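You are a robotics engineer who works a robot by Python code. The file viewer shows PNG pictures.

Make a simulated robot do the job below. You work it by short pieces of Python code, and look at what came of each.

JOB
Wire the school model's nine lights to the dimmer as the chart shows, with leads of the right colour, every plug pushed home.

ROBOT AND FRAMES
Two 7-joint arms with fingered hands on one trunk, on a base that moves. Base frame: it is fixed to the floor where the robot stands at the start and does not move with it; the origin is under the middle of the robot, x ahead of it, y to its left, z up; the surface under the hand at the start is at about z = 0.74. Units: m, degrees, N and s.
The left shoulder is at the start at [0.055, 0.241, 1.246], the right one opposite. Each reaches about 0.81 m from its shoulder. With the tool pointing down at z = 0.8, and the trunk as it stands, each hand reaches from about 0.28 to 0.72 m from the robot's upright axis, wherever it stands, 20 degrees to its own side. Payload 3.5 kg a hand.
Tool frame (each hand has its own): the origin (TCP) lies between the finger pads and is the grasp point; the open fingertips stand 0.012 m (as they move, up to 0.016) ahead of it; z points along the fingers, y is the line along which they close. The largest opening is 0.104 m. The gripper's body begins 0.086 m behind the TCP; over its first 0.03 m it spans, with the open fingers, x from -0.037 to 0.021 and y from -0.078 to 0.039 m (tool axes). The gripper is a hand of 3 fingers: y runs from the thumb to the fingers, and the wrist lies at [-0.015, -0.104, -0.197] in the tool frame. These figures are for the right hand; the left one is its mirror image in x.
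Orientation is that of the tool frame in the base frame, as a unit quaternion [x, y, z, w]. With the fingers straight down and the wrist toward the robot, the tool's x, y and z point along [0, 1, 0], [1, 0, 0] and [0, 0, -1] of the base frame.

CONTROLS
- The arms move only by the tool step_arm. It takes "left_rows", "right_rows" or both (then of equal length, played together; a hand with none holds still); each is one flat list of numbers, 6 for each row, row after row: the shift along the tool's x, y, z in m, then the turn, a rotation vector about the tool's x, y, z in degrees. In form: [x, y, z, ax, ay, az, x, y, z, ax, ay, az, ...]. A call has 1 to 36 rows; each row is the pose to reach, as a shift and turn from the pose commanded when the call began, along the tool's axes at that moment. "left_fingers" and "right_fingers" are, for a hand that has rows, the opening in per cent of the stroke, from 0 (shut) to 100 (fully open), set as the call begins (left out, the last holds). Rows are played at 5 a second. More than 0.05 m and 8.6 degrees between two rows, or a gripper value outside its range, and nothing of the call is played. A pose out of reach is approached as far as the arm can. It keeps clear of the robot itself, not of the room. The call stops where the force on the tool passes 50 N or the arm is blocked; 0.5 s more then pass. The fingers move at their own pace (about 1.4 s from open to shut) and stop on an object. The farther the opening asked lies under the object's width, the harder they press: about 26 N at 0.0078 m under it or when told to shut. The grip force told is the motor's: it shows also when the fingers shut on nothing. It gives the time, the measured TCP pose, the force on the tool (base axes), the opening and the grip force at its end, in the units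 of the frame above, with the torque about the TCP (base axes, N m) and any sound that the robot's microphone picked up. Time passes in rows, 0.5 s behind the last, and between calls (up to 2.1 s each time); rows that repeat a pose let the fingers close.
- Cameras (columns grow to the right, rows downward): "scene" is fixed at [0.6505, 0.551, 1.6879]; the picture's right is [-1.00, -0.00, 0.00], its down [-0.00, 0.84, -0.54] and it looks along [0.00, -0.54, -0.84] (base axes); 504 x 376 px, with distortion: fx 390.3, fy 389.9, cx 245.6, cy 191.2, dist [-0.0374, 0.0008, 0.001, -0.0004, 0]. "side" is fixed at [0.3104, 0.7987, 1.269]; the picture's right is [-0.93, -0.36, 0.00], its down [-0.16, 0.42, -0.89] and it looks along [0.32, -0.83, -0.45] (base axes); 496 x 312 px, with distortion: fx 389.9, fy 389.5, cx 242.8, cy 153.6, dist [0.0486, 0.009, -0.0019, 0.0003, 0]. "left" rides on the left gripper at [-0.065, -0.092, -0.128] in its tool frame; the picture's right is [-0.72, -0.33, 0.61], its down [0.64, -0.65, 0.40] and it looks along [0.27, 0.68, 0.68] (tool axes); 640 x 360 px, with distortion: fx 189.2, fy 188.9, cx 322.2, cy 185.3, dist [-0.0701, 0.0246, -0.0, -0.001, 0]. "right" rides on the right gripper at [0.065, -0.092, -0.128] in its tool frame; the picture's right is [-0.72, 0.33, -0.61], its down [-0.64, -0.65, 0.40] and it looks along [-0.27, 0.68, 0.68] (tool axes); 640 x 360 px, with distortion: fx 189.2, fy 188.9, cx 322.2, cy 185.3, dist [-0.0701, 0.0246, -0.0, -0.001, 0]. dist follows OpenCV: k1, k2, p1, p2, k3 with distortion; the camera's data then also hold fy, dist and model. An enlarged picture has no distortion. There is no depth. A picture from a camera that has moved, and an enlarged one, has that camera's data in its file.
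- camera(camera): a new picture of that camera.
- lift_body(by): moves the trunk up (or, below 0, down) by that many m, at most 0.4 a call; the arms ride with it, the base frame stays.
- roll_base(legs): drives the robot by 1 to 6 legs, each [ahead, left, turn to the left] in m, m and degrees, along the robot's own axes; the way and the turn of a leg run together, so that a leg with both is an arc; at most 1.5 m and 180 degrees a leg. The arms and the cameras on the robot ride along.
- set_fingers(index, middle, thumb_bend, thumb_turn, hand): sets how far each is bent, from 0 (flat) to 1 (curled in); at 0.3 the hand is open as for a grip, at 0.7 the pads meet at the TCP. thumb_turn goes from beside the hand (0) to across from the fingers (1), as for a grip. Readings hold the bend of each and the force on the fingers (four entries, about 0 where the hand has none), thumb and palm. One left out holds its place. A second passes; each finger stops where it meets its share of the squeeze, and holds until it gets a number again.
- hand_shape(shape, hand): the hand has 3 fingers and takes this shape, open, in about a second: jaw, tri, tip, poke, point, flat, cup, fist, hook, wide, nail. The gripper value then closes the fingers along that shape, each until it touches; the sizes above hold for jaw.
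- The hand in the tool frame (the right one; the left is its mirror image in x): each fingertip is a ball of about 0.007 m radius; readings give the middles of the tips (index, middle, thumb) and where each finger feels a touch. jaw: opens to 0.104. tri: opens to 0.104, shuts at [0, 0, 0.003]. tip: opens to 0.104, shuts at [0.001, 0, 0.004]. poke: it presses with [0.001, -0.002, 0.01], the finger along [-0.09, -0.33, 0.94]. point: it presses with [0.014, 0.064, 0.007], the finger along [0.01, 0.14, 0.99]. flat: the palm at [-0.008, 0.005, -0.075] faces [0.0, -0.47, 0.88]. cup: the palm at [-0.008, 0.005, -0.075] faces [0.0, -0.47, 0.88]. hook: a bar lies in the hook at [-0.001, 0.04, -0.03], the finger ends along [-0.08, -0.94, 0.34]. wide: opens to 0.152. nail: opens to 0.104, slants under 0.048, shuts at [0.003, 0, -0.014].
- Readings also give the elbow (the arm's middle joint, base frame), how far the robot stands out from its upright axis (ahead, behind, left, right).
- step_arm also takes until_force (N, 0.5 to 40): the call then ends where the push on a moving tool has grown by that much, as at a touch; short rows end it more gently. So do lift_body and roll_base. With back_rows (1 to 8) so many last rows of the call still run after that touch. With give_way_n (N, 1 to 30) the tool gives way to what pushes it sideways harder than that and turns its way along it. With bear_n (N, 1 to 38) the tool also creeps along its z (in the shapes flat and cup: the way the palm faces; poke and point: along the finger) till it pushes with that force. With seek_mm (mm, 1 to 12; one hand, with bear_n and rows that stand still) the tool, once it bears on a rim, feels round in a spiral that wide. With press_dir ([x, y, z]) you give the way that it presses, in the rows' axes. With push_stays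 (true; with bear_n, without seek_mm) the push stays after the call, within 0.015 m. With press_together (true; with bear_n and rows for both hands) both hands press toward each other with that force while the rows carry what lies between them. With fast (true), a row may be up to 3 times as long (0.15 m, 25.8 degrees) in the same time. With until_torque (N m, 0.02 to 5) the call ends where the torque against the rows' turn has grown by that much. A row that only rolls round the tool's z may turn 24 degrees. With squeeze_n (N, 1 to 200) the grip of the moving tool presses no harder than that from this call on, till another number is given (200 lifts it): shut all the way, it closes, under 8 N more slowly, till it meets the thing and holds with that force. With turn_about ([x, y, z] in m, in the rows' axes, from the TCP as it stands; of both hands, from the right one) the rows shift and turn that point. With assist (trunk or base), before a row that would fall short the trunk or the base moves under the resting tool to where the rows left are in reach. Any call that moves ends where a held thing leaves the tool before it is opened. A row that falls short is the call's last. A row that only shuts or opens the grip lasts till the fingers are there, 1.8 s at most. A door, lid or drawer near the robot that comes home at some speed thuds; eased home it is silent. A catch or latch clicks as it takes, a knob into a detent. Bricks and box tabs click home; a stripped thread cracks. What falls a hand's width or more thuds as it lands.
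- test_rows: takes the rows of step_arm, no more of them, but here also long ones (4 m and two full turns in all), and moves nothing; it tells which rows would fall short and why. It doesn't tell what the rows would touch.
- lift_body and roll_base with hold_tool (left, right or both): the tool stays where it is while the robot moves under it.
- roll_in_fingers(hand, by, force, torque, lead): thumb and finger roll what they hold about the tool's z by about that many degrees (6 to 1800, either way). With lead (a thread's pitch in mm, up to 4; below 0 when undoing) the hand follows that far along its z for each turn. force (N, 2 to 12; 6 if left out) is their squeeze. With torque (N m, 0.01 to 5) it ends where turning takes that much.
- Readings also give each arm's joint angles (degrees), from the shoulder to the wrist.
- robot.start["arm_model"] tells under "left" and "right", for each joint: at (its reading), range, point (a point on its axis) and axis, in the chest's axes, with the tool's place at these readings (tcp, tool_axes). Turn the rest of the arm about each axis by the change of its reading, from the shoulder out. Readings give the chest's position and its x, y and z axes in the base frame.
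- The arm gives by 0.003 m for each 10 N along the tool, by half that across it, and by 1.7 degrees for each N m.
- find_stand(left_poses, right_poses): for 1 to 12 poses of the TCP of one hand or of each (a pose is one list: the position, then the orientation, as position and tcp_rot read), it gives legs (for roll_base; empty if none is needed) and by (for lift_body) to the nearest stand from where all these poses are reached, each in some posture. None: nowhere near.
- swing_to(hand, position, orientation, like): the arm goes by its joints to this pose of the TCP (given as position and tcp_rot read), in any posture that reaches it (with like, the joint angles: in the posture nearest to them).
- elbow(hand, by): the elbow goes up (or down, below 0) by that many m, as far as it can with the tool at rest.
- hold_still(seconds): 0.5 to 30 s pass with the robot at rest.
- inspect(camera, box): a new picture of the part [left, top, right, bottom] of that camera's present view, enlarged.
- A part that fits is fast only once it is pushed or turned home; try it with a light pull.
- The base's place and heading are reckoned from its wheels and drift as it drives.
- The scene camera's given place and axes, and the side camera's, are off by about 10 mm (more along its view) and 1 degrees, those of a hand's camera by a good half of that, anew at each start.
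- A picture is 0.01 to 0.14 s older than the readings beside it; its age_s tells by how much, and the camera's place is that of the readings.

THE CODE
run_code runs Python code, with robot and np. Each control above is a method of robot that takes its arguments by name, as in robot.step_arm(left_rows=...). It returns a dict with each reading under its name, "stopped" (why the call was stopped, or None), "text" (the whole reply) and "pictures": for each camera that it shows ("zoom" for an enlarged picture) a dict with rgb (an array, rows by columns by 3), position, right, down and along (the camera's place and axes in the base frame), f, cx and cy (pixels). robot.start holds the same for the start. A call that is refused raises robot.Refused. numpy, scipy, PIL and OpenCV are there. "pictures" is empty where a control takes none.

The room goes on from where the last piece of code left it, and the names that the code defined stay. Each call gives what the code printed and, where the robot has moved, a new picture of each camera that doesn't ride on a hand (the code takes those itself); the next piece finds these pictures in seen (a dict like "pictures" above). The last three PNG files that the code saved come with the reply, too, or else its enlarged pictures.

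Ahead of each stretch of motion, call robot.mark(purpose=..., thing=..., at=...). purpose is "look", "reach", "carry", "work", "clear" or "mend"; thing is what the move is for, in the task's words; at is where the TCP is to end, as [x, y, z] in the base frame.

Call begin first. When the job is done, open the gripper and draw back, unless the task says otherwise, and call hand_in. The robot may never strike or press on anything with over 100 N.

Request:
begin()

```text
The code runs in /workdir/runs/start0.
t: 0.0
left_position: [0.386, 0.1378, 0.9836]
left_tcp_rot: [0.707, 0.707, 0.0, 0.0]
left_ft_force: [-0.3, 0.6, -0.6]
left_wrist_torque: [-0.02, 0.05, 0.0]
left_width: 0.1036
left_gripper_force: 0.0
left_shape: jaw
left_bend: [0.3, 0.3, 0.3, 0.97]
left_finger forces: [0.0, 0.0, 0.0, 0.0, 0.0, 0.1]
left_fingertips: [[-0.0057, 0.0587, 0.0035], [0.011, 0.0593, 0.0042], [0.0006, -0.0591, 0.0021]]
left_joint angles: [15.0, -2.9, -21.2, 140.3, -13.3, -114.7, 12.1]
left_elbow: [0.1337, 0.218, 0.9538]
right_position: [0.4563, -0.1885, 1.0545]
right_tcp_rot: [0.707, 0.708, 0.001, 0.0]
right_ft_force: [-0.2, 0.2, 0.4]
right_wrist_torque: [-0.03, -0.03, 0.01]
right_width: 0.1035
right_gripper_force: 0.0
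right_shape: jaw
right_bend: [0.3, 0.3, 0.3, 0.97]
right_finger forces: [0.1, 0.1, 0.0, 0.1, 0.0, 0.0]
right_fingertips: [[0.006, 0.0582, 0.0032], [-0.0112, 0.0584, 0.0041], [-0.0003, -0.0585, 0.0027]]
right_joint angles: [45.9, 29.1, -28.4, 129.7, 30.1, -114.8, 43.9]
right_elbow: [0.2514, -0.376, 1.0584]
trunk travel left (down, up): [-0.342, 0.412]
robot x, y, heading: [0.0025, -0.0004, 0.1]
stands out: [0.532, 0.24, 0.296, 0.447]
chest position: [0.0342, -0.0001, 1.2481]
chest axes: [[0.9954, 0.0, -0.0963], [0.0, 1.0, 0.0], [0.0963, 0.0, 0.9954]]
at 0 s; pictures: scene, side
```

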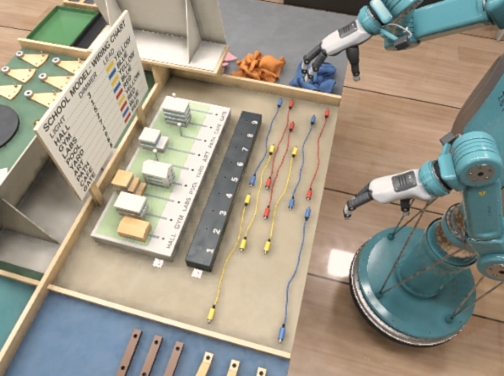

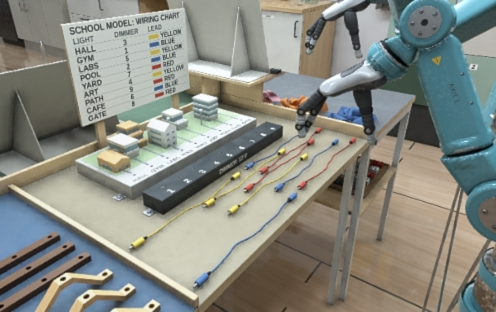

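```python
from PIL import Image
import cv2
def save(p, name, s=1):
    im = Image.fromarray(p['rgb'].astype(np.uint8))
    if s!=1: im = im.resize((int(im.width*s), int(im.height*s)), Image.LANCZOS)
    im.save(name)
print(robot.start.keys())
r = robot.inspect(camera='side', box=[55,0,205,130]); p=r['pictures']['zoom']; print(r['text']); print({k:v for k,v in p.items() if k!='rgb'}, p['rgb'].shape)
save(p,'a.png')
r = robot.inspect(camera='scene', box=[80,80,280,290]); save(r['pictures']['zoom'],'b.png')
r = robot.inspect(camera='scene', box=[180,80,360,360]); save(r['pictures']['zoom'],'c.png')
print(robot.start['arm_model'])
```

```text
dict_keys(['stopped', 'text', 't', 'left_position', 'left_tcp_rot', 'left_ft_force', 'left_wrist_torque', 'left_width', 'left_gripper_force', 'left_shape', 'left_bend', 'left_finger forces', 'left_fingertips', 'left_joint angles', 'left_elbow', 'right_position', 'right_tcp_rot', 'right_ft_force', 'right_wrist_torque', 'right_width', 'right_gripper_force', 'right_shape', 'right_bend', 'right_finger forces', 'right_fingertips', 'right_joint angles', 'right_elbow', 'trunk travel left (down, up)', 'robot x, y, heading', 'stands out', 'chest position', 'chest axes', 'pictures', 'arm_model'])
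2.41 times; it has an f, cx and cy of its own
{'position': array([0.3104, 0.7987, 1.269 ]), 'right': array([-0.9347, -0.3555,  0.    ]), 'down': array([-0.1616,  0.4248, -0.8908]), 'along': array([ 0.3167, -0.8326, -0.4545]), 'f': 941.5, 'cx': 517.2, 'cy': 367.4, 'age_s': 0.092} (312, 496, 3)
{'left': {'at': [15.02, -2.93, -21.21, 140.31, -13.34, -114.66, 12.15], 'range': [[-66.0, 170.0], [-23.0, 147.0], [-147.0, 147.0], [2.0, 144.0], [-164.0, 164.0], [-115.0, 115.0], [-172.0, 172.0]], 'point': [[0.02, 0.1735, 0.0], [0.02, 0.2405, 0.0], [0.0434, 0.2359, -0.0873], [0.1238, 0.2147, -0.2835], [0.1815, 0.1887, -0.2145], [0.2521, 0.1525, -0.0427], [0.2893, 0.1525, -0.0832]], 'axis': [[0.0, -1.0, 0.0], [0.9658, 0.0, 0.2591], [-0.2588, 0.0511, 0.9646], [-0.3618, -0.931, -0.0477], [-0.3729, 0.1914, -0.9079], [-0.1548, -0.9776, -0.1425], [-0.6759, -0.0004, 0.737]], 'slides': [False, False, False, False, False, False, False], 'tcp': [0.3751, 0.1375, -0.229], 'tool_axes': [[-0.0003, 1.0, 0.0003], [0.9954, 0.0002, 0.0962], [0.0962, 0.0004, -0.9954]]}, 'right': {'at': [45.94, 29.07, -28.4, 129.65, 30.1, -114.8, 43.93], 'range': [[-66.0, 170.0], [-23.0, 147.0], [-147.0, 147.0], [2.0, 144.0], [-164.0, 164.0], [-115.0, 115.0], [-172.0, 172.0]], 'point': [[0.02, -0.1735, 0.0], [0.02, -0.2405, 0.0], [0.0768, -0.2845, -0.055], [0.2318, -0.3751, -0.1698], [0.2776, -0.3221, -0.1077], [0.3151, -0.2028, 0.0344], [0.3522, -0.2028, -0.0061]], 'axis': [[0.0, -1.0, 0.0], [-0.6955, 0.0, -0.7186], [0.6281, -0.4859, -0.6079], [0.0237, -0.7688, 0.639], [0.1981, 0.6302, 0.7508], [0.512, -0.7197, 0.469], [0.6756, 0.0003, -0.7373]], 'slides': [False, False, False, False, False, False, False], 'tcp': [0.4379, -0.1877, -0.1519], 'tool_axes': [[-0.0007, 1.0, -0.0003], [0.9954, 0.0007, 0.0959], [0.0959, -0.0002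, -0.9954]]}}
at 0 s; pictures: a.png, b.png, c.png
```

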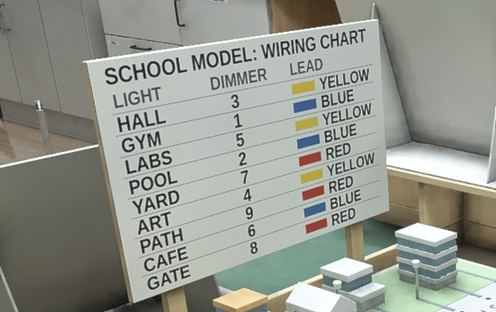

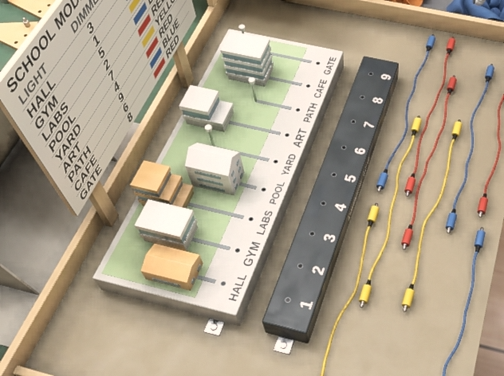

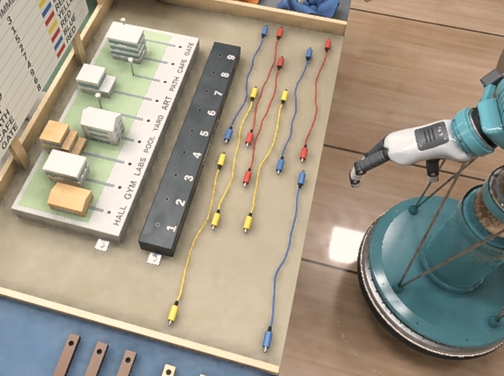

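```python
def zoom(cam, box, name=None, s=2):
    r = robot.inspect(camera=cam, box=box); p=r['pictures']['zoom']
    if name: save(p,name,s)
    return p
zoom('side',[120,200,230,290],'a.png')
zoom('side',[190,150,310,230],'b.png')
zoom('scene',[220,180,320,260],'c.png')
```

```text
at 0 s; pictures: a.png, b.png, c.png
```

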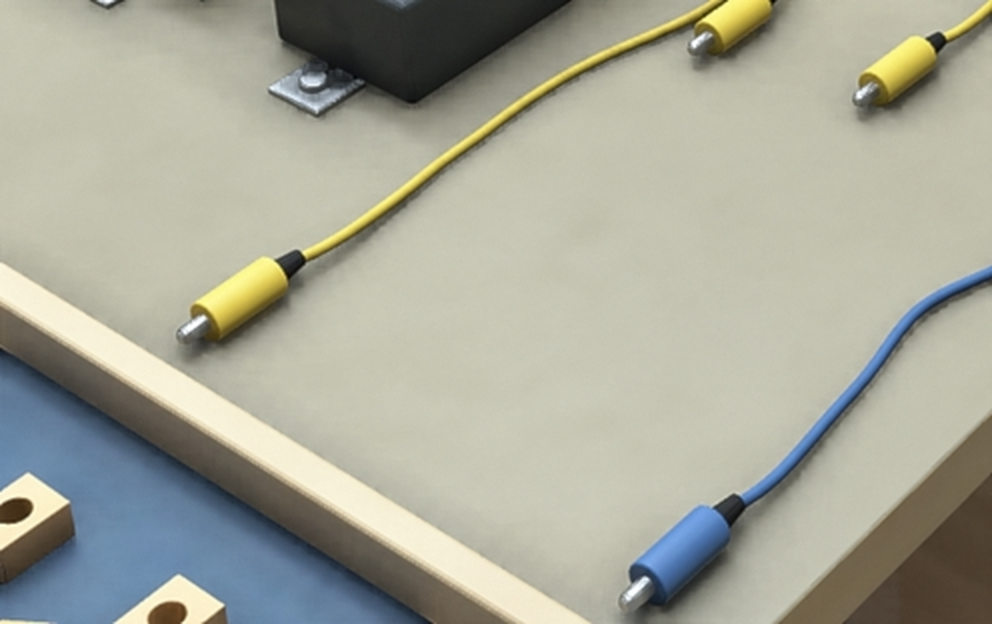

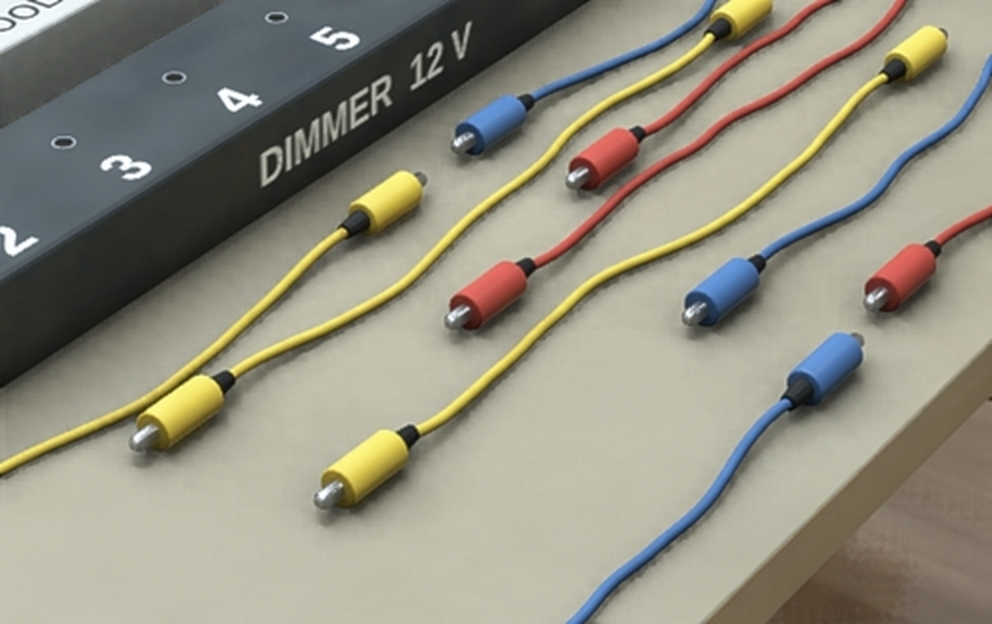

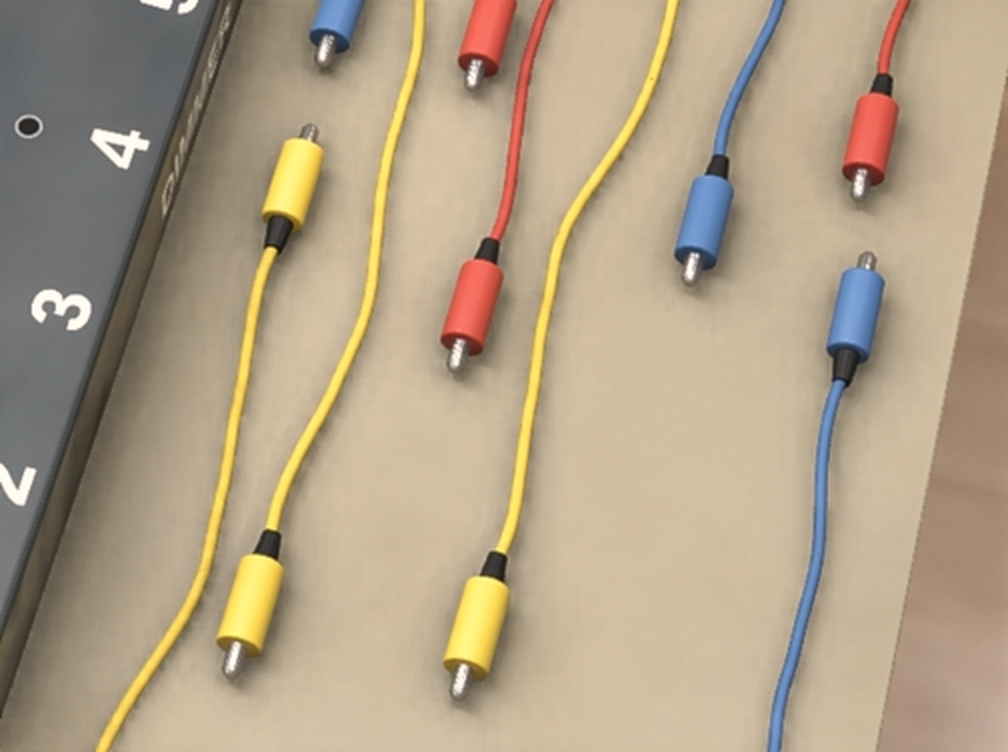

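```python
zoom('side',[80,140,200,220],'a.png')
for c,n in (('left','b.png'),('right','c.png')):
    r=robot.camera(camera=c); p=r['pictures'][c]; save(p,n,2); print({k:v for k,v in p.items() if k!='rgb'})
```

```text
{'position': array([0.2926, 0.0717, 1.1111]), 'right': array([-0.3264, -0.7198, -0.6127]), 'down': array([-0.6519,  0.6407, -0.4054]), 'along': array([ 0.6845,  0.2671, -0.6784]), 'f': 189.2, 'cx': 322.2, 'cy': 185.3, 'fy': 188.9, 'dist': array([-0.0701,  0.0246, -0.    , -0.001 ,  0.    ]), 'model': 'radial', 'age_s': 0.027}
{'position': array([ 0.3654, -0.1226,  1.1826]), 'right': array([ 0.327 , -0.7194,  0.6129]), 'down': array([-0.6524, -0.641 , -0.4044]), 'along': array([ 0.6838, -0.2675, -0.6789]), 'f': 189.2, 'cx': 322.2, 'cy': 185.3, 'fy': 188.9, 'dist': array([-0.0701,  0.0246, -0.    , -0.001 ,  0.    ]), 'model': 'radial', 'age_s': 0.04}
at 0 s; pictures: a.png, b.png, c.png
```

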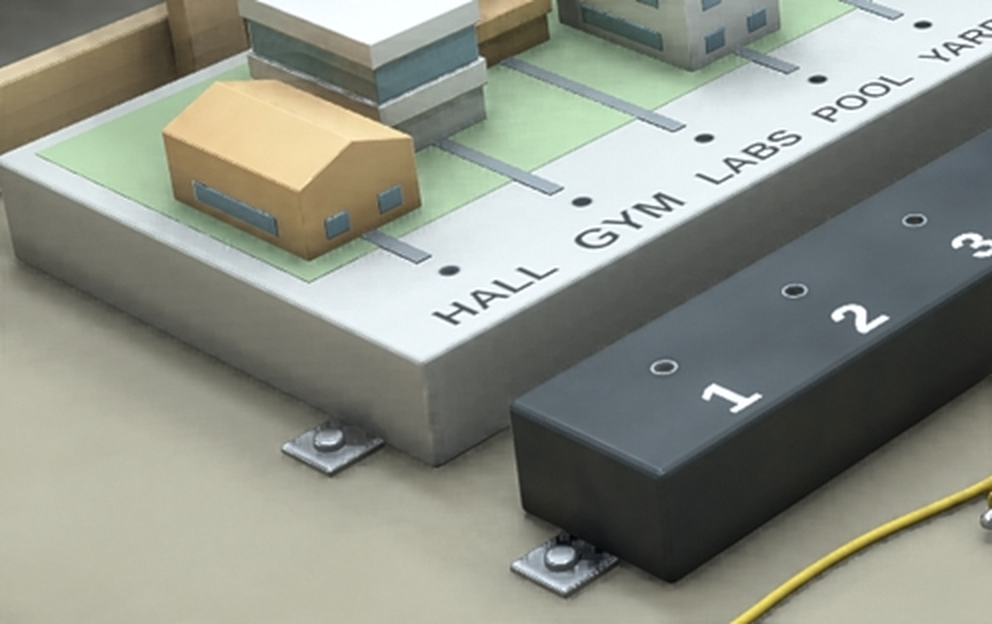

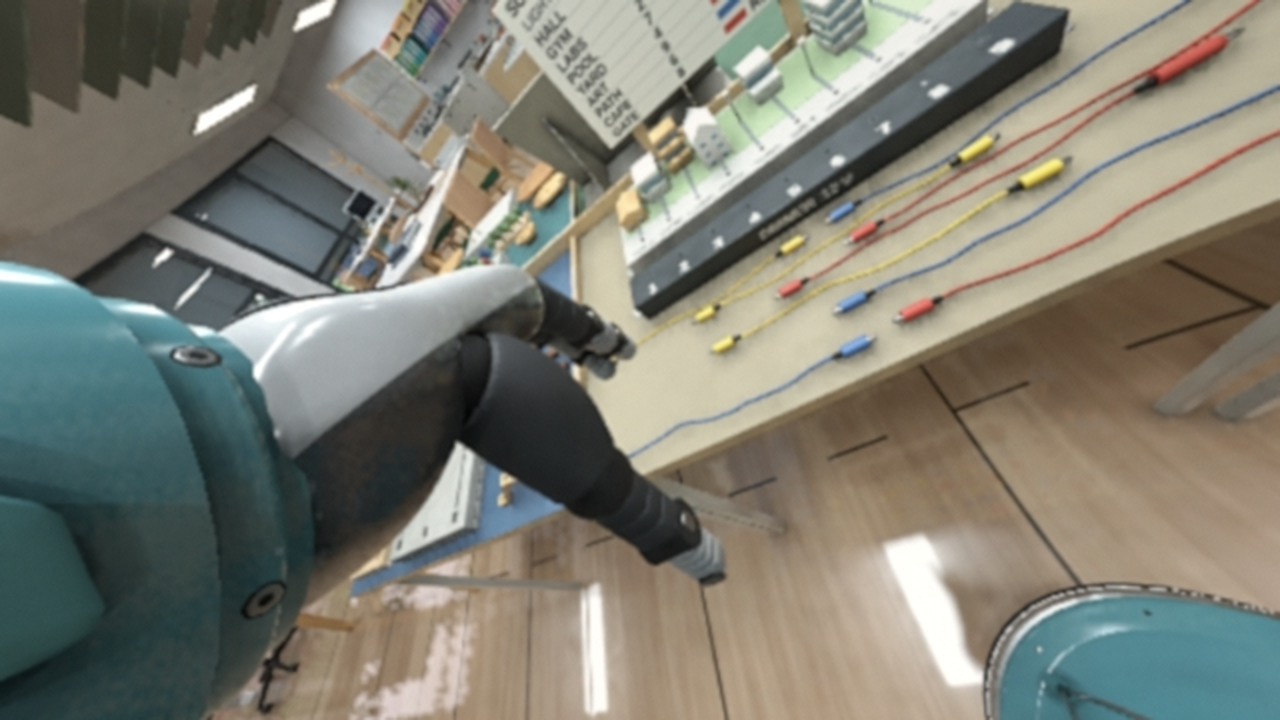

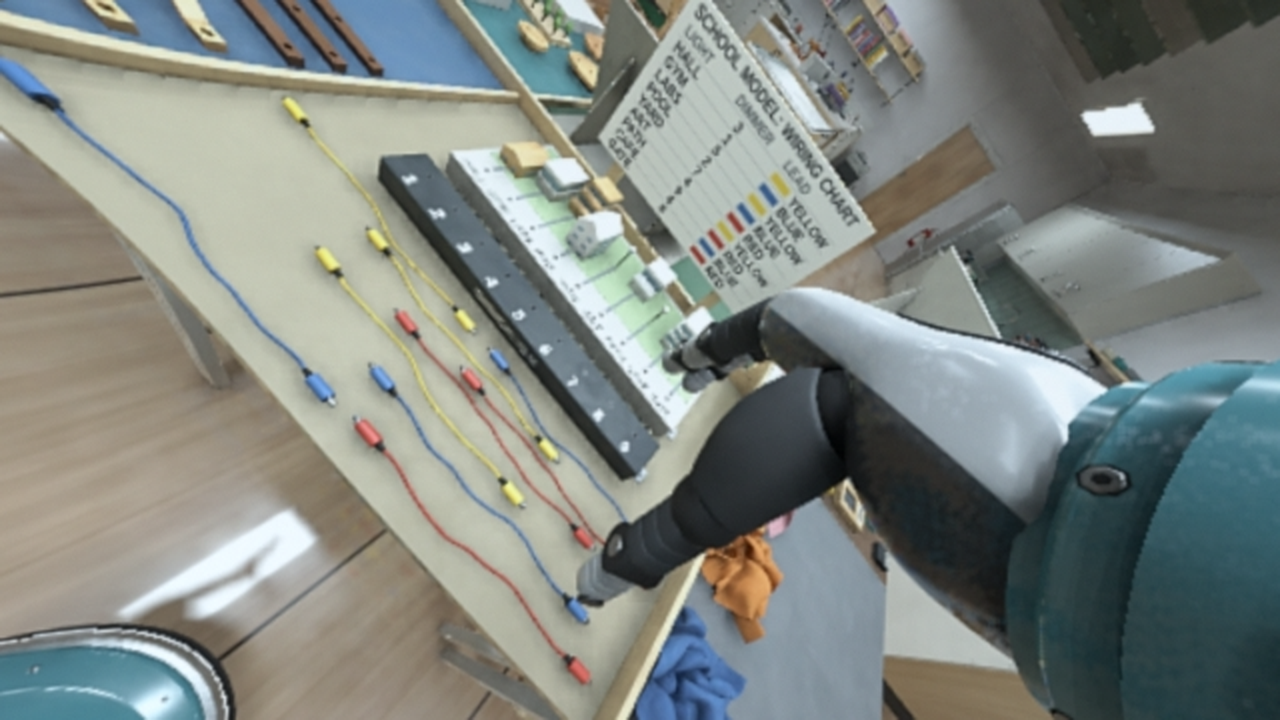

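```python
from scipy.spatial.transform import Rotation as Rot
from scipy.optimize import least_squares
import pickle, time
def Rcam(p): return np.array([p['right'],p['down'],p['along']]).T
def mosaic(cam, box, z=6):
    # undistorted high-res picture covering box; returns dict like a picture
    base = robot.camera(camera=cam)['pictures'][cam]
    H,W = base['rgb'].shape[:2]
    tw,th = W/z, H/z
    l,t,r,b = box
    nx=int(np.ceil((r-l)/(tw*0.88))); ny=int(np.ceil((b-t)/(th*0.88)))
    tiles=[]
    for j in range(ny):
        for i in range(nx):
            cx=l+(i+.5)*(r-l)/nx; cy=t+(j+.5)*(b-t)/ny
            cx=min(max(cx,tw/2),W-tw/2); cy=min(max(cy,th/2),H-th/2)
            bx=[int(round(cx-tw/2)),int(round(cy-th/2)),int(round(cx+tw/2)),int(round(cy+th/2))]
            tiles.append(robot.inspect(camera=cam,box=bx)['pictures']['zoom'])
    f=base['f']*z
    x0=min(-p['cx']/p['f'] for p in tiles); y0=min(-p['cy']/p['f'] for p in tiles)
    x1=max((p['rgb'].shape[1]-p['cx'])/p['f'] for p in tiles); y1=max((p['rgb'].shape[0]-p['cy'])/p['f'] for p in tiles)
    Wm,Hm=int((x1-x0)*f),int((y1-y0)*f)
    out=np.zeros((Hm,Wm,3),np.uint8); cx,cy=-x0*f,-y0*f
    for p in tiles:
        s=f/p['f']; M=np.array([[s,0,cx-s*p['cx']],[0,s,cy-s*p['cy']]])
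        w=cv2.warpAffine(p['rgb'].astype(np.uint8),M,(Wm,Hm),flags=cv2.INTER_LINEAR)
        m=cv2.warpAffine(np.full(p['rgb'].shape[:2],255,np.uint8),M,(Wm,Hm),flags=cv2.INTER_LINEAR)
        out[m==255]=w[m==255]
    q={k:v for k,v in tiles[0].items() if k!='rgb'}; q.update(rgb=out,f=f,cx=cx,cy=cy)
    return q
t0=time.time()
Msc=mosaic('scene',[85,85,345,350]); print(Msc['rgb'].shape,time.time()-t0)
Msi=mosaic('side',[70,90,365,295]); print(Msi['rgb'].shape,time.time()-t0)
save(Msc,'a.png'); save(Msi,'b.png')
```

```text
(1670, 1692, 3) 20.791105031967163
(1293, 1902, 3) 38.26512694358826
at 0 s; pictures: a.png, b.png
```

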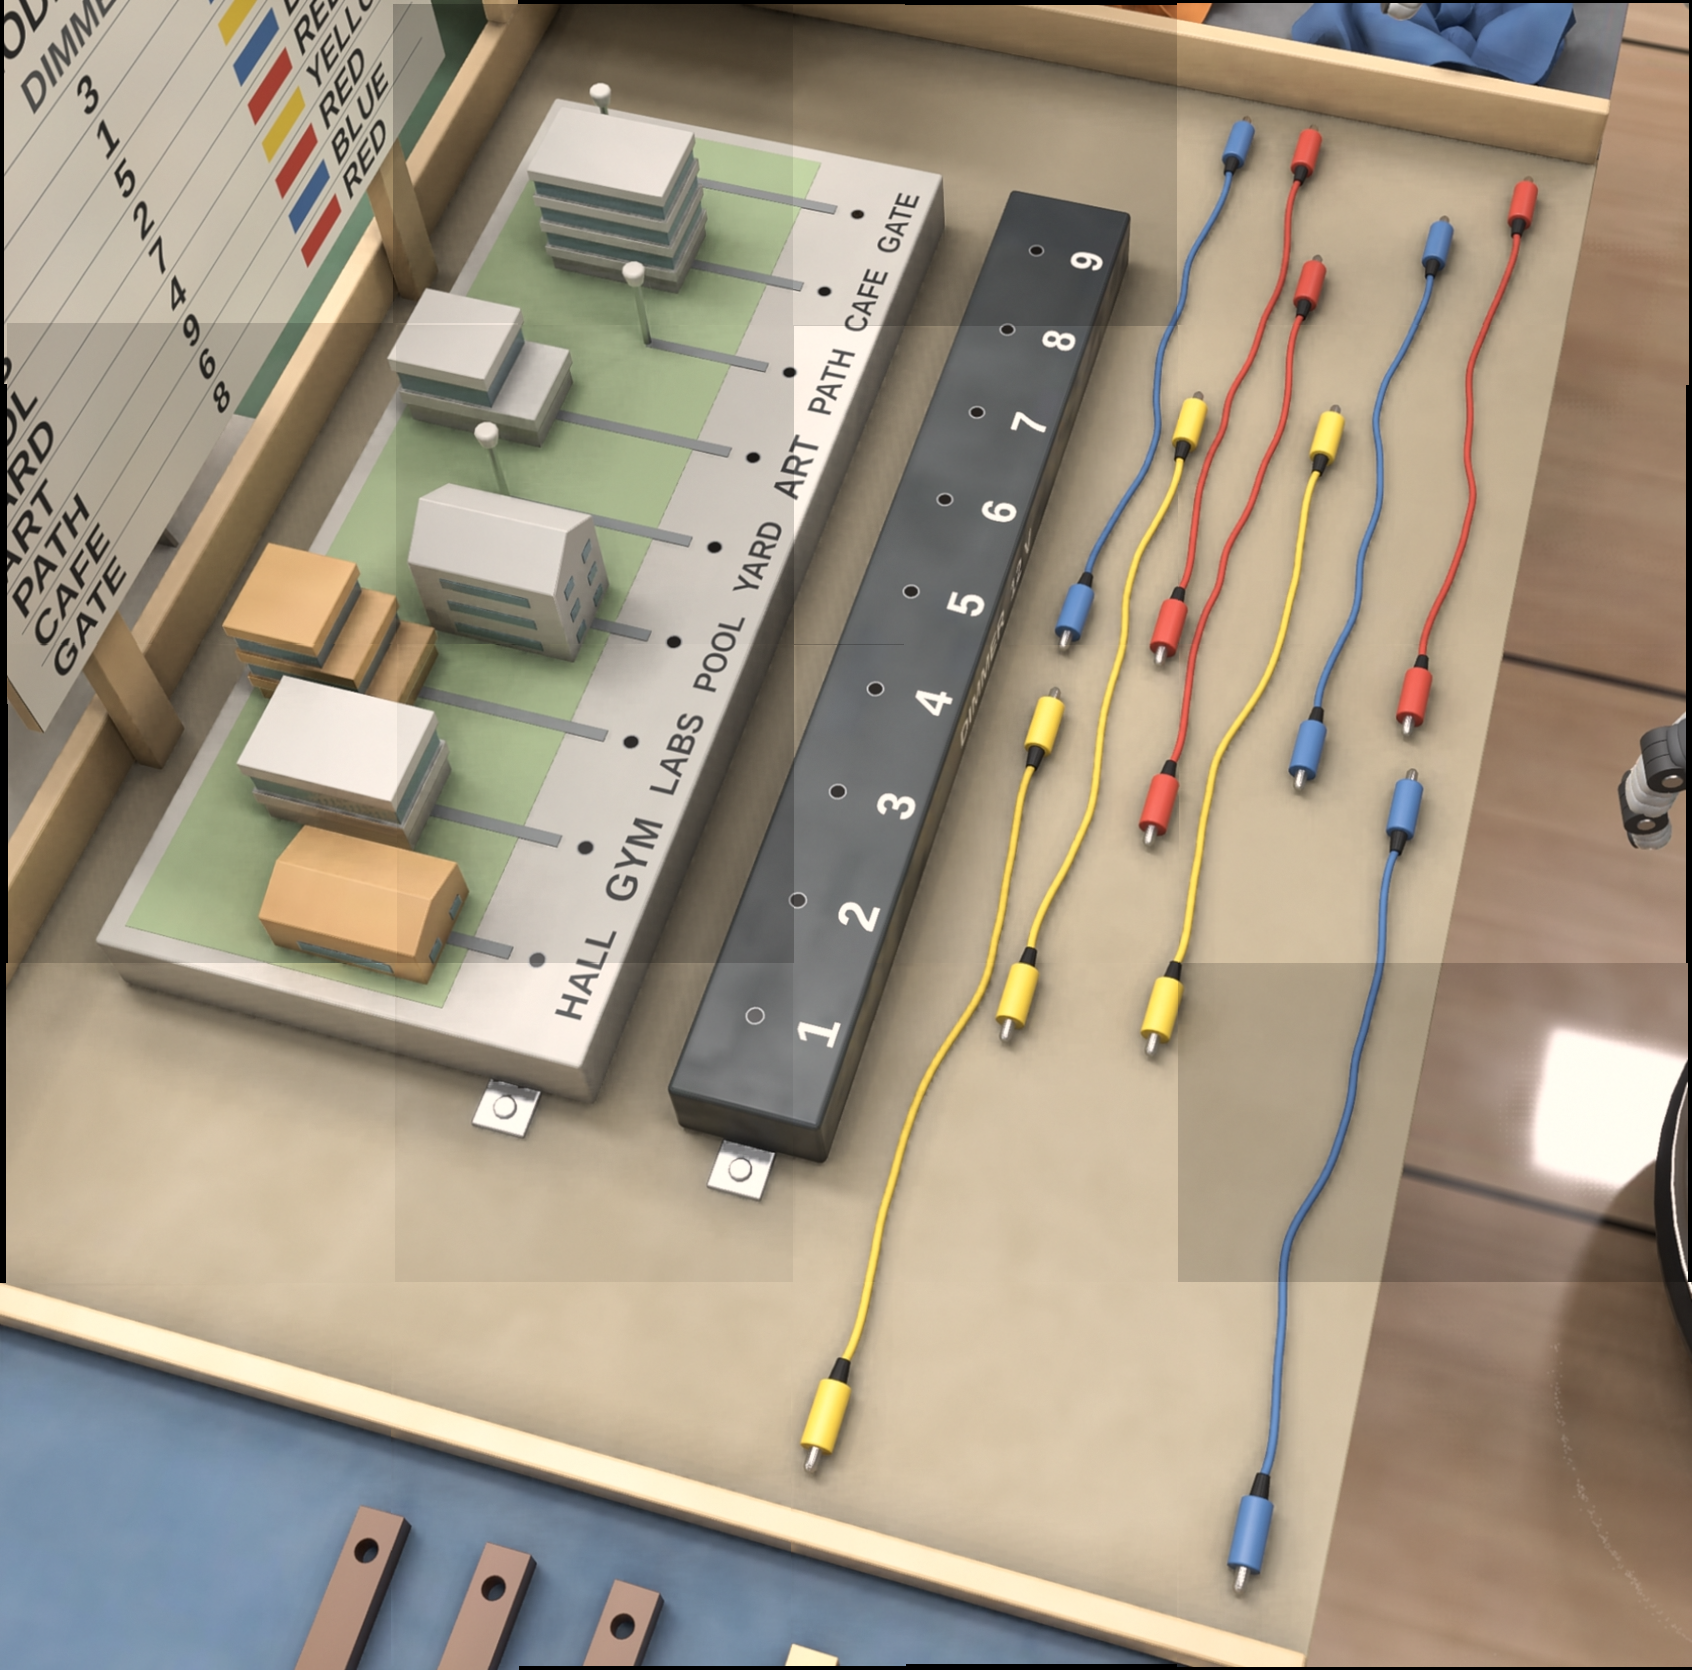

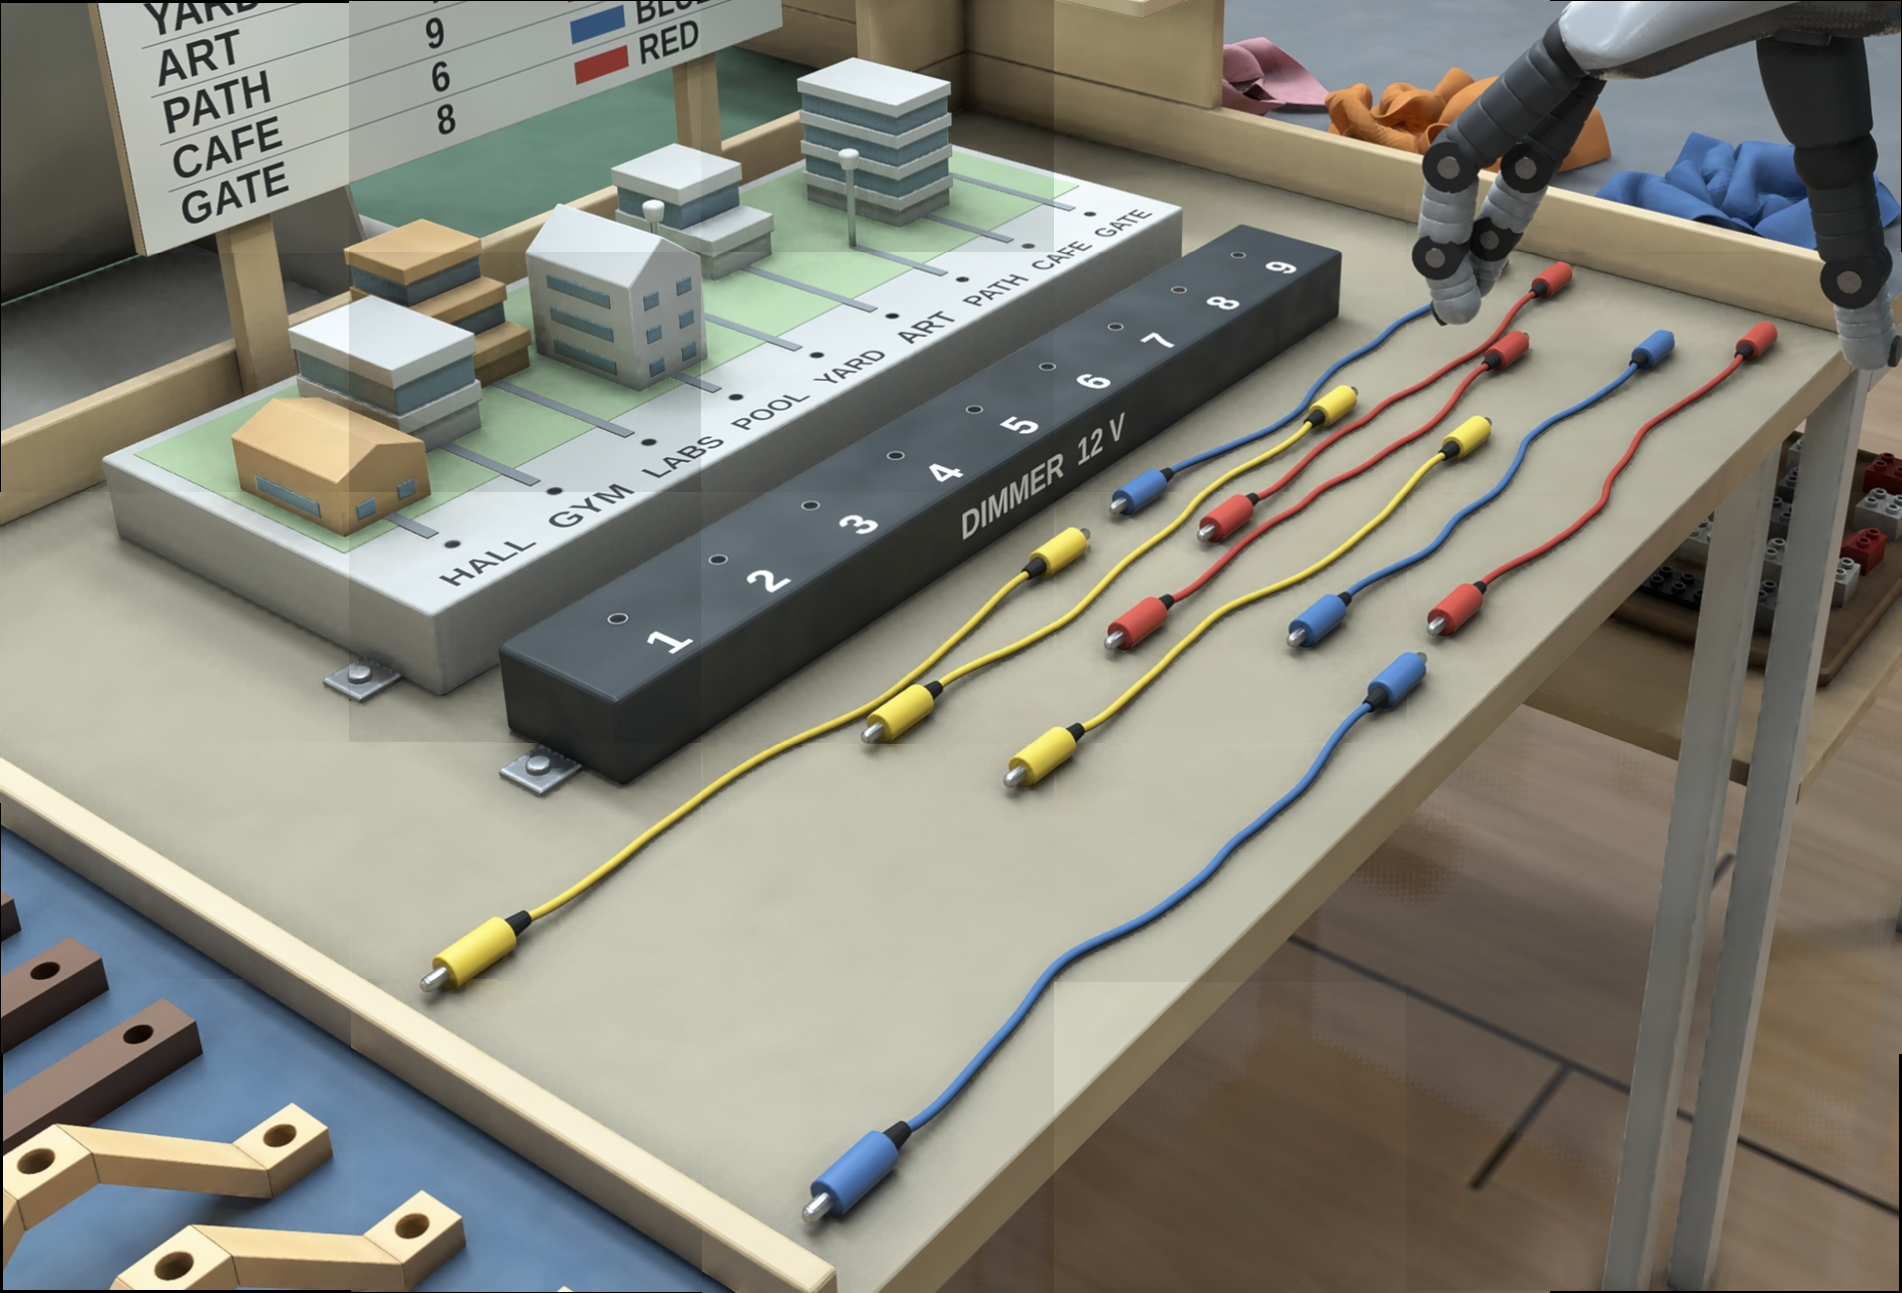

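```python
import datetime; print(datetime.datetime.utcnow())
ML0=mosaic('left',[300,0,620,190],z=4); print(ML0['rgb'].shape)
MR0=mosaic('right',[130,40,360,350],z=4); print(MR0['rgb'].shape)
save(ML0,'a.png'); save(MR0,'b.png')
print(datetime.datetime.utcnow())
```

```text
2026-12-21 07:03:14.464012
(859, 1541, 3)
(1355, 1171, 3)
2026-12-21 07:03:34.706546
at 0 s; pictures: a.png, b.png
```

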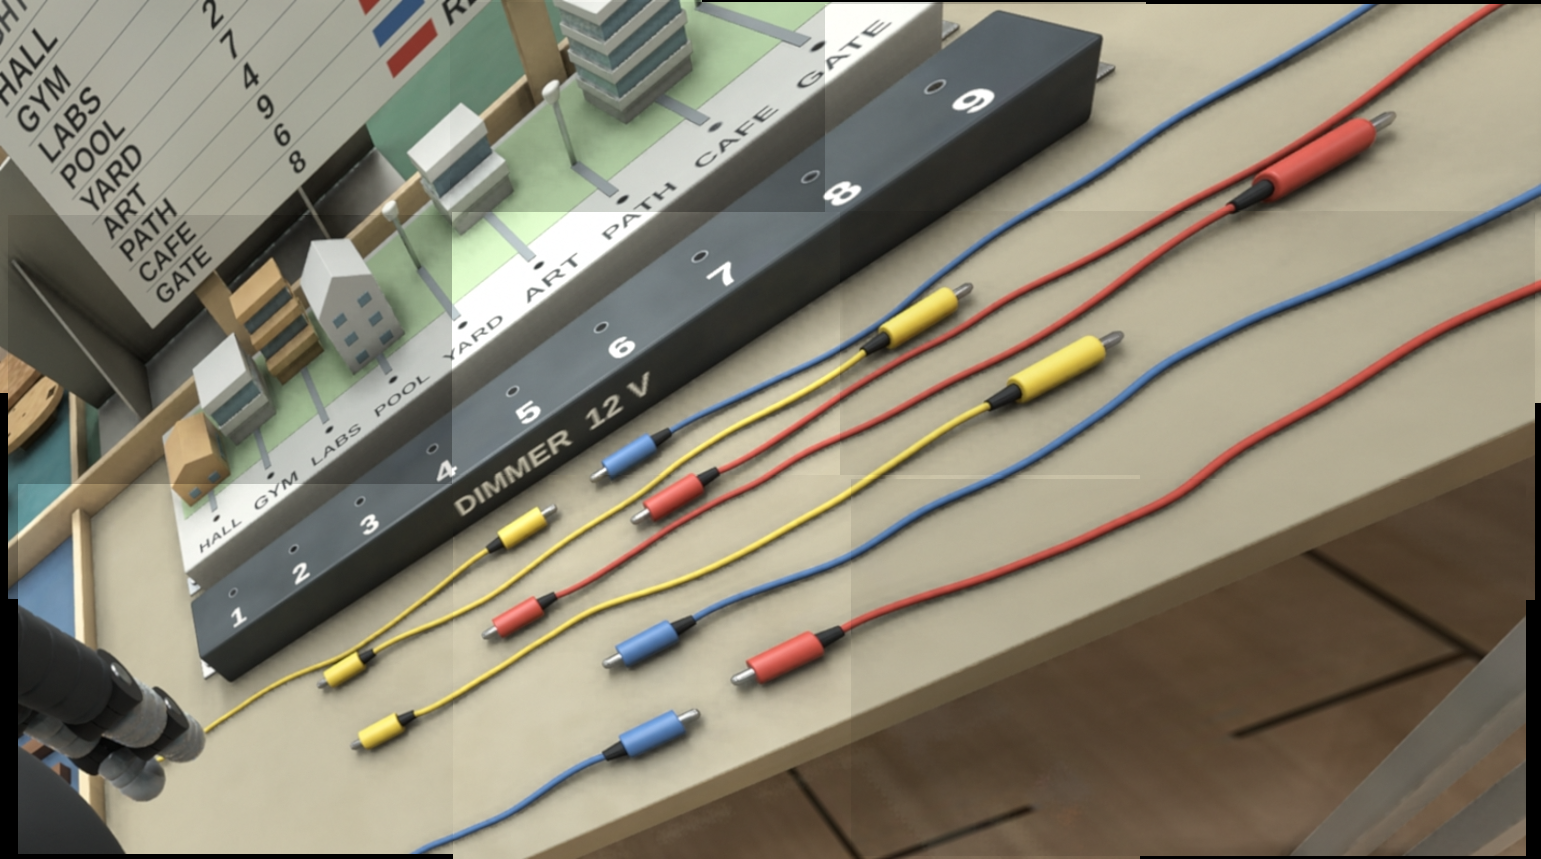

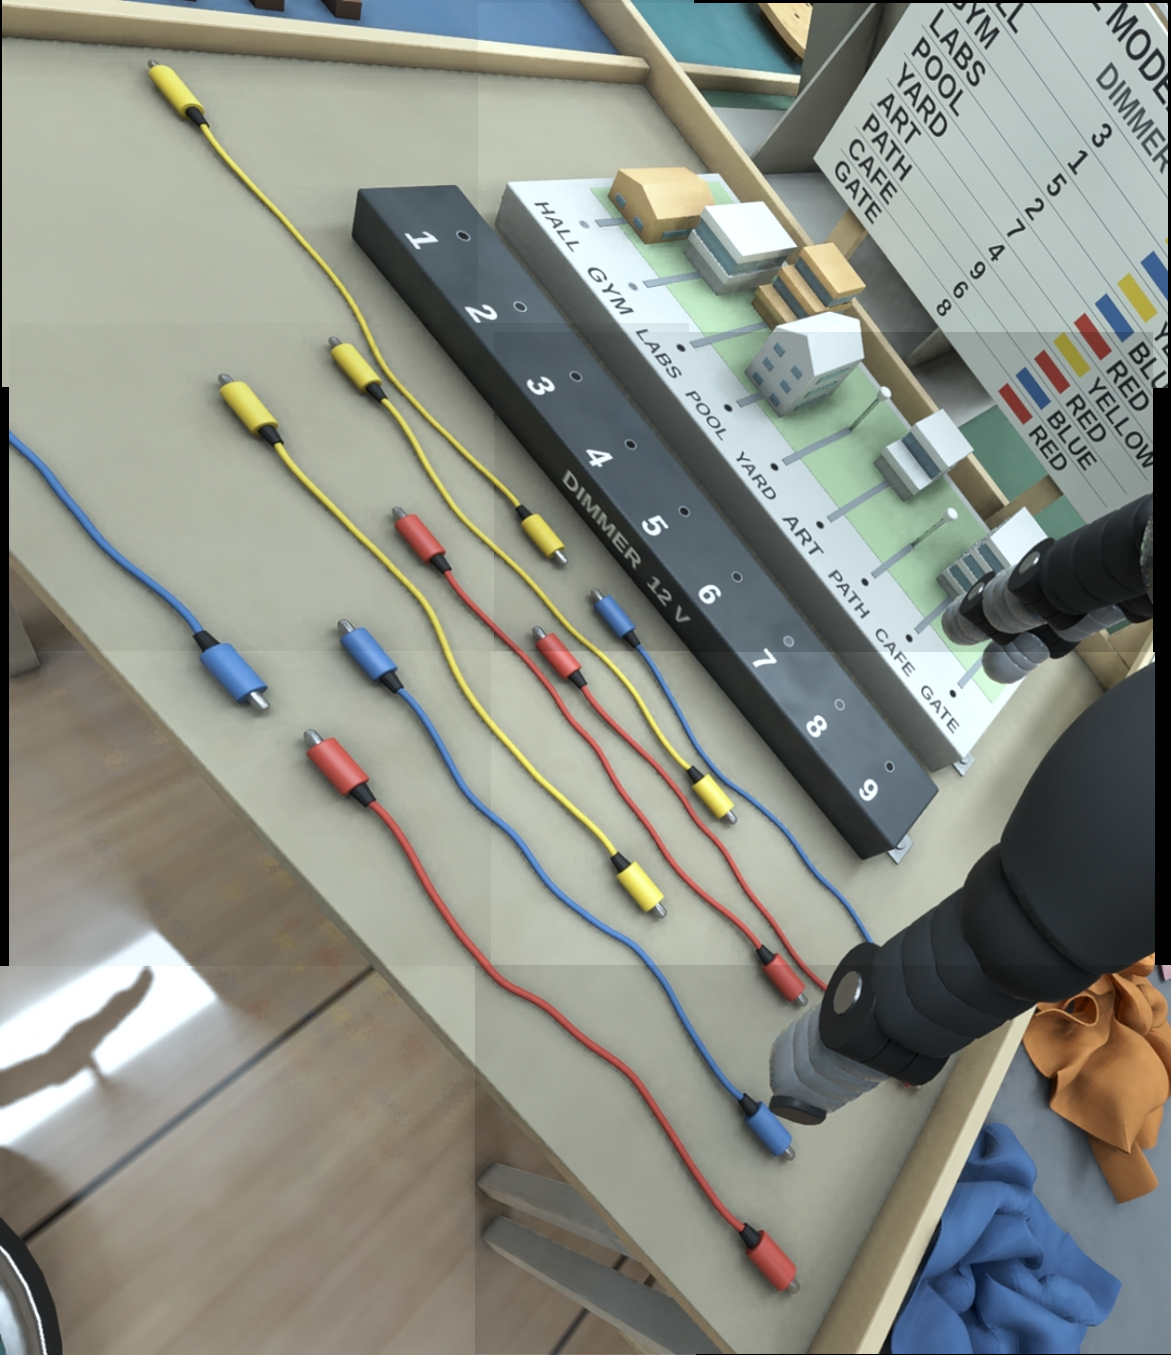

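```python
obs0={'scene':{},'side':{},'left':{},'right':{}}
def put(c,pre,l):
    for i,u in enumerate(l):
        if u: obs0[c][pre+str(i+1)]=u
put('scene','M',[(537,960),(585,847),(631,742),(674,642),(714,547),(753,457),(789,372),(824,291),(857,214)])
put('scene','D',[(755,1015),(797,900),(837,791),(875,688),(911,591),(944,499),(976,412),(1007,329),(1036,250)])
put('side','M',[(452,544),(554,491),(648,442),(736,397),(817,355),(892,316),(962,279),(1028,246),(1090,214)])
put('side','D',[(618,618),(717,559),(810,505),(895,455),(974,409),(1047,366),(1115,327),(1179,290),(1238,255)])
put('left','M',[(217,518),(271,475),(329,429),(393,379),(462,325),(539,265),(622,199),(715,126),(818,46)])
put('left','D',[(233,592),(294,549),(360,501),(433,449),(512,391),(601,327),(700,256),(810,177),(935,86)])
put('right','M',[(584,224),(632,286),(681,347),(728,407),(774,466),(820,524),(865,582),(909,638),(953,693)])
put('right','D',[(463,235),(519,306),(575,376),(630,444),(684,511),(737,577),(788,641),(839,704),(889,766)])
pl0={'scene':dict(YaL=(826,1415),YaR=(1045,724),BaL=(1250,1530),BaR=(1404,808),YbL=(1017,993),YbR=(1190,421),YcL=(1162,1008),YcR=(1327,435),RaL=(1158,800),RaR=(1310,283),RbL=(1168,625),RbR=(1306,150),BbL=(1075,610),BbR=(1239,142),BcL=(1307,747),BcR=(1438,243),RcL=(1415,696),RcR=(1523,202)),
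'side':dict(YaL=(474,950),YaR=(1058,551),BaL=(855,1170),BaR=(1398,679),YbL=(900,712),YbR=(1335,405),YcL=(1042,756),YcR=(1468,436),RaL=(1138,622),RbL=(1227,516),BbL=(1140,491),BcL=(1318,619),BcR=(1653,349),RcL=(1456,608),RcR=(1756,341)),
'left':dict(YaR=(523,526),BaR=(652,732),YbR=(918,316),YcL=(380,731),YcR=(1058,368),RaL=(517,616),RbL=(674,497),BbL=(629,455),BcL=(648,642),RcL=(785,658)),
'right':dict(YaL=(174,89),YaR=(543,535),BaR=(229,671),YbL=(354,366),YbR=(712,796),YcL=(247,406),YcR=(640,886),RaL=(419,537),RaR=(784,977),RbL=(558,656),BbL=(614,616),BcL=(368,655),BcR=(769,1129),RcL=(338,765),RcR=(772,1260))}
pics0={'scene':Msc,'side':Msi,'left':ML0,'right':MR0}
def refine_hole(p,u,r=13,dbg=False):
    im=p['rgb'].astype(float).mean(2)
    x,y=int(round(u[0])),int(round(u[1]))
    w=im[y-r:y+r+1,x-r:x+r+1]
    bg=np.median(np.r_[w[0],w[-1],w[:,0],w[:,-1]])
    d=np.abs(w-bg); m=(d>max(12,0.3*d.max())).astype(np.uint8)
    n,lab,st,ce=cv2.connectedComponentsWithStats(cv2.dilate(m,np.ones((3,3))))
    k=np.argmin([1e9]+[np.hypot(*(c-r))+(100 if s[4]<20 else 0) for c,s in zip(ce[1:],st[1:])])
    pts=np.argwhere((lab==k)&(m>0))[:,::-1]; h=cv2.convexHull(pts.astype(np.int32)); M=cv2.moments(h)
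    return np.array([x-r+M['m10']/M['m00'],y-r+M['m01']/M['m00']])
def colmask(rgb,c):
    hsv=cv2.cvtColor(rgb.astype(np.uint8),cv2.COLOR_RGB2HSV); h,s,v=[hsv[...,i].astype(int) for i in range(3)]
    if c=='Y': return ((h>=20)&(h<=35)&(s>105)&(v>70)).astype(np.uint8)
    if c=='R': return (((h<=7)|(h>=172))&(s>100)&(v>50)).astype(np.uint8)
    if c=='B': return ((h>=98)&(h<=118)&(s>80)&(v>60)).astype(np.uint8)
def refine_plug(p,u,c,k=15):
    m=colmask(p['rgb'],c)
    m=cv2.morphologyEx(m,cv2.MORPH_CLOSE,np.ones((3,3)))
    mo=cv2.morphologyEx(m,cv2.MORPH_OPEN,cv2.getStructuringElement(cv2.MORPH_ELLIPSE,(k,k)))
    n,lab=cv2.connectedComponents(mo); l=lab[int(u[1]),int(u[0])]
    if l==0: return None,None
    mm=cv2.dilate((lab==l).astype(np.uint8),np.ones((5,5)))&m
    pts=np.argwhere(mm>0)[:,::-1]; h=cv2.convexHull(pts.astype(np.int32)); M=cv2.moments(h)
    return np.array([M['m10']/M['m00'],M['m01']/M['m00']]),h
obs1={}; hulls={}
for c in obs0:
    obs1[c]={}
    for k,u in obs0[c].items():
        v=refine_hole(pics0[c],u, r=13 if c in('scene','side') else 12)
        if np.hypot(*(v-u))>1.8: print('bad',c,k,v-u); v=np.array(u,float)
        obs1[c][k]=v
    for k,u in pl0[c].items():
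        v,h=refine_plug(pics0[c],u,k[0]); 
        if v is None or np.hypot(*(v-u))>3: print('badp',c,k,None if v is None else v-u); v=np.array(u,float)
        obs1[c][k]=v; hulls[c,k]=h
def ray(p,u): 
    d=Rcam(p)@np.array([(u[0]-p['cx'])/p['f'],(u[1]-p['cy'])/p['f'],1]); return d/np.linalg.norm(d)
def triang(rs):
    A=sum(np.eye(3)-np.outer(d,d) for o,d in rs); b=sum((np.eye(3)-np.outer(d,d))@o for o,d in rs)
    return np.linalg.solve(A,b)
np.set_printoptions(precision=4,suppress=True,linewidth=160)
for k in ['M1','M9','D1','D9','YaL','RcR']:
    print(k,triang([(pics0[c]['position'],ray(pics0[c],obs1[c][k])) for c in obs1 if k in obs1[c]]))
```

```text
bad scene M1 [2.36767036 2.81880613]
bad scene D2 [-2.80676329 -1.93939394]
badp scene YaL [7.30139793 0.98927452]
badp side YaL [6.02019833 2.23976395]
badp side YaR [ 4.47227323 -0.80046517]
badp side BaR [ 1.87619048 -3.45702948]
badp side YbL [-1.26619814 -4.42315517]
badp side YcL [ 2.84006986 -1.64878576]
badp side YcR [ 2.84676989 -1.52714006]
badp side BbL [ 2.62261051 -3.12724014]
badp side BcL [ 2.1442029  -2.30640097]
badp side BcR [ 3.63500374 -4.11343805]
badp side RcR [ 4.34571362 -4.01868722]
badp left YaR None
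badp right YbR None
badp right YcR None
badp right RbL None
badp right RcL None
M1 [0.8691 0.1011 0.7742]
M9 [ 0.7489 -0.3296  0.7806]
D1 [0.7745 0.126  0.7739]
D9 [ 0.655  -0.3045  0.7809]
YaL [0.7384 0.2852 0.739 ]
RcR [ 0.3889 -0.3796  0.7407]
at 0 s; pictures: none, as the robot has not moved
```

```python
def colmask(rgb,c):
    lab=cv2.cvtColor(cv2.GaussianBlur(rgb.astype(np.uint8),(3,3),0),cv2.COLOR_RGB2LAB).astype(float); a=lab[...,1]-128; b=lab[...,2]-128
    if c=='Y': return ((b>32)&(a<14)).astype(np.uint8)
    if c=='R': return ((a>22)&(b>0)).astype(np.uint8)
    if c=='B': return ((b<-12)).astype(np.uint8)
tiles=[]
for c in obs0:
    for k,u in pl0[c].items():
        v,h=refine_plug(pics0[c],u,k[0],k=17)
        im=pics0[c]['rgb'].copy()
        if h is not None:
            cv2.polylines(im,[h],True,(0,255,0),1); obs1[c][k]=v; hulls[c,k]=h
        else: print('none',c,k)
        im=cv2.copyMakeBorder(im,80,80,80,80,0)
        t=im[int(u[1]):int(u[1])+160,int(u[0]):int(u[0])+160].copy(); cv2.putText(t,c[:2]+k,(2,12),0,0.45,(0,0,0),1); tiles.append(t)
while len(tiles)%10: tiles.append(np.zeros_like(tiles[0]))
Image.fromarray(np.vstack([np.hstack(tiles[i:i+10]) for i in range(0,len(tiles),10)])).save('a.png')
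```

```text
at 0 s; pictures: a.png
```

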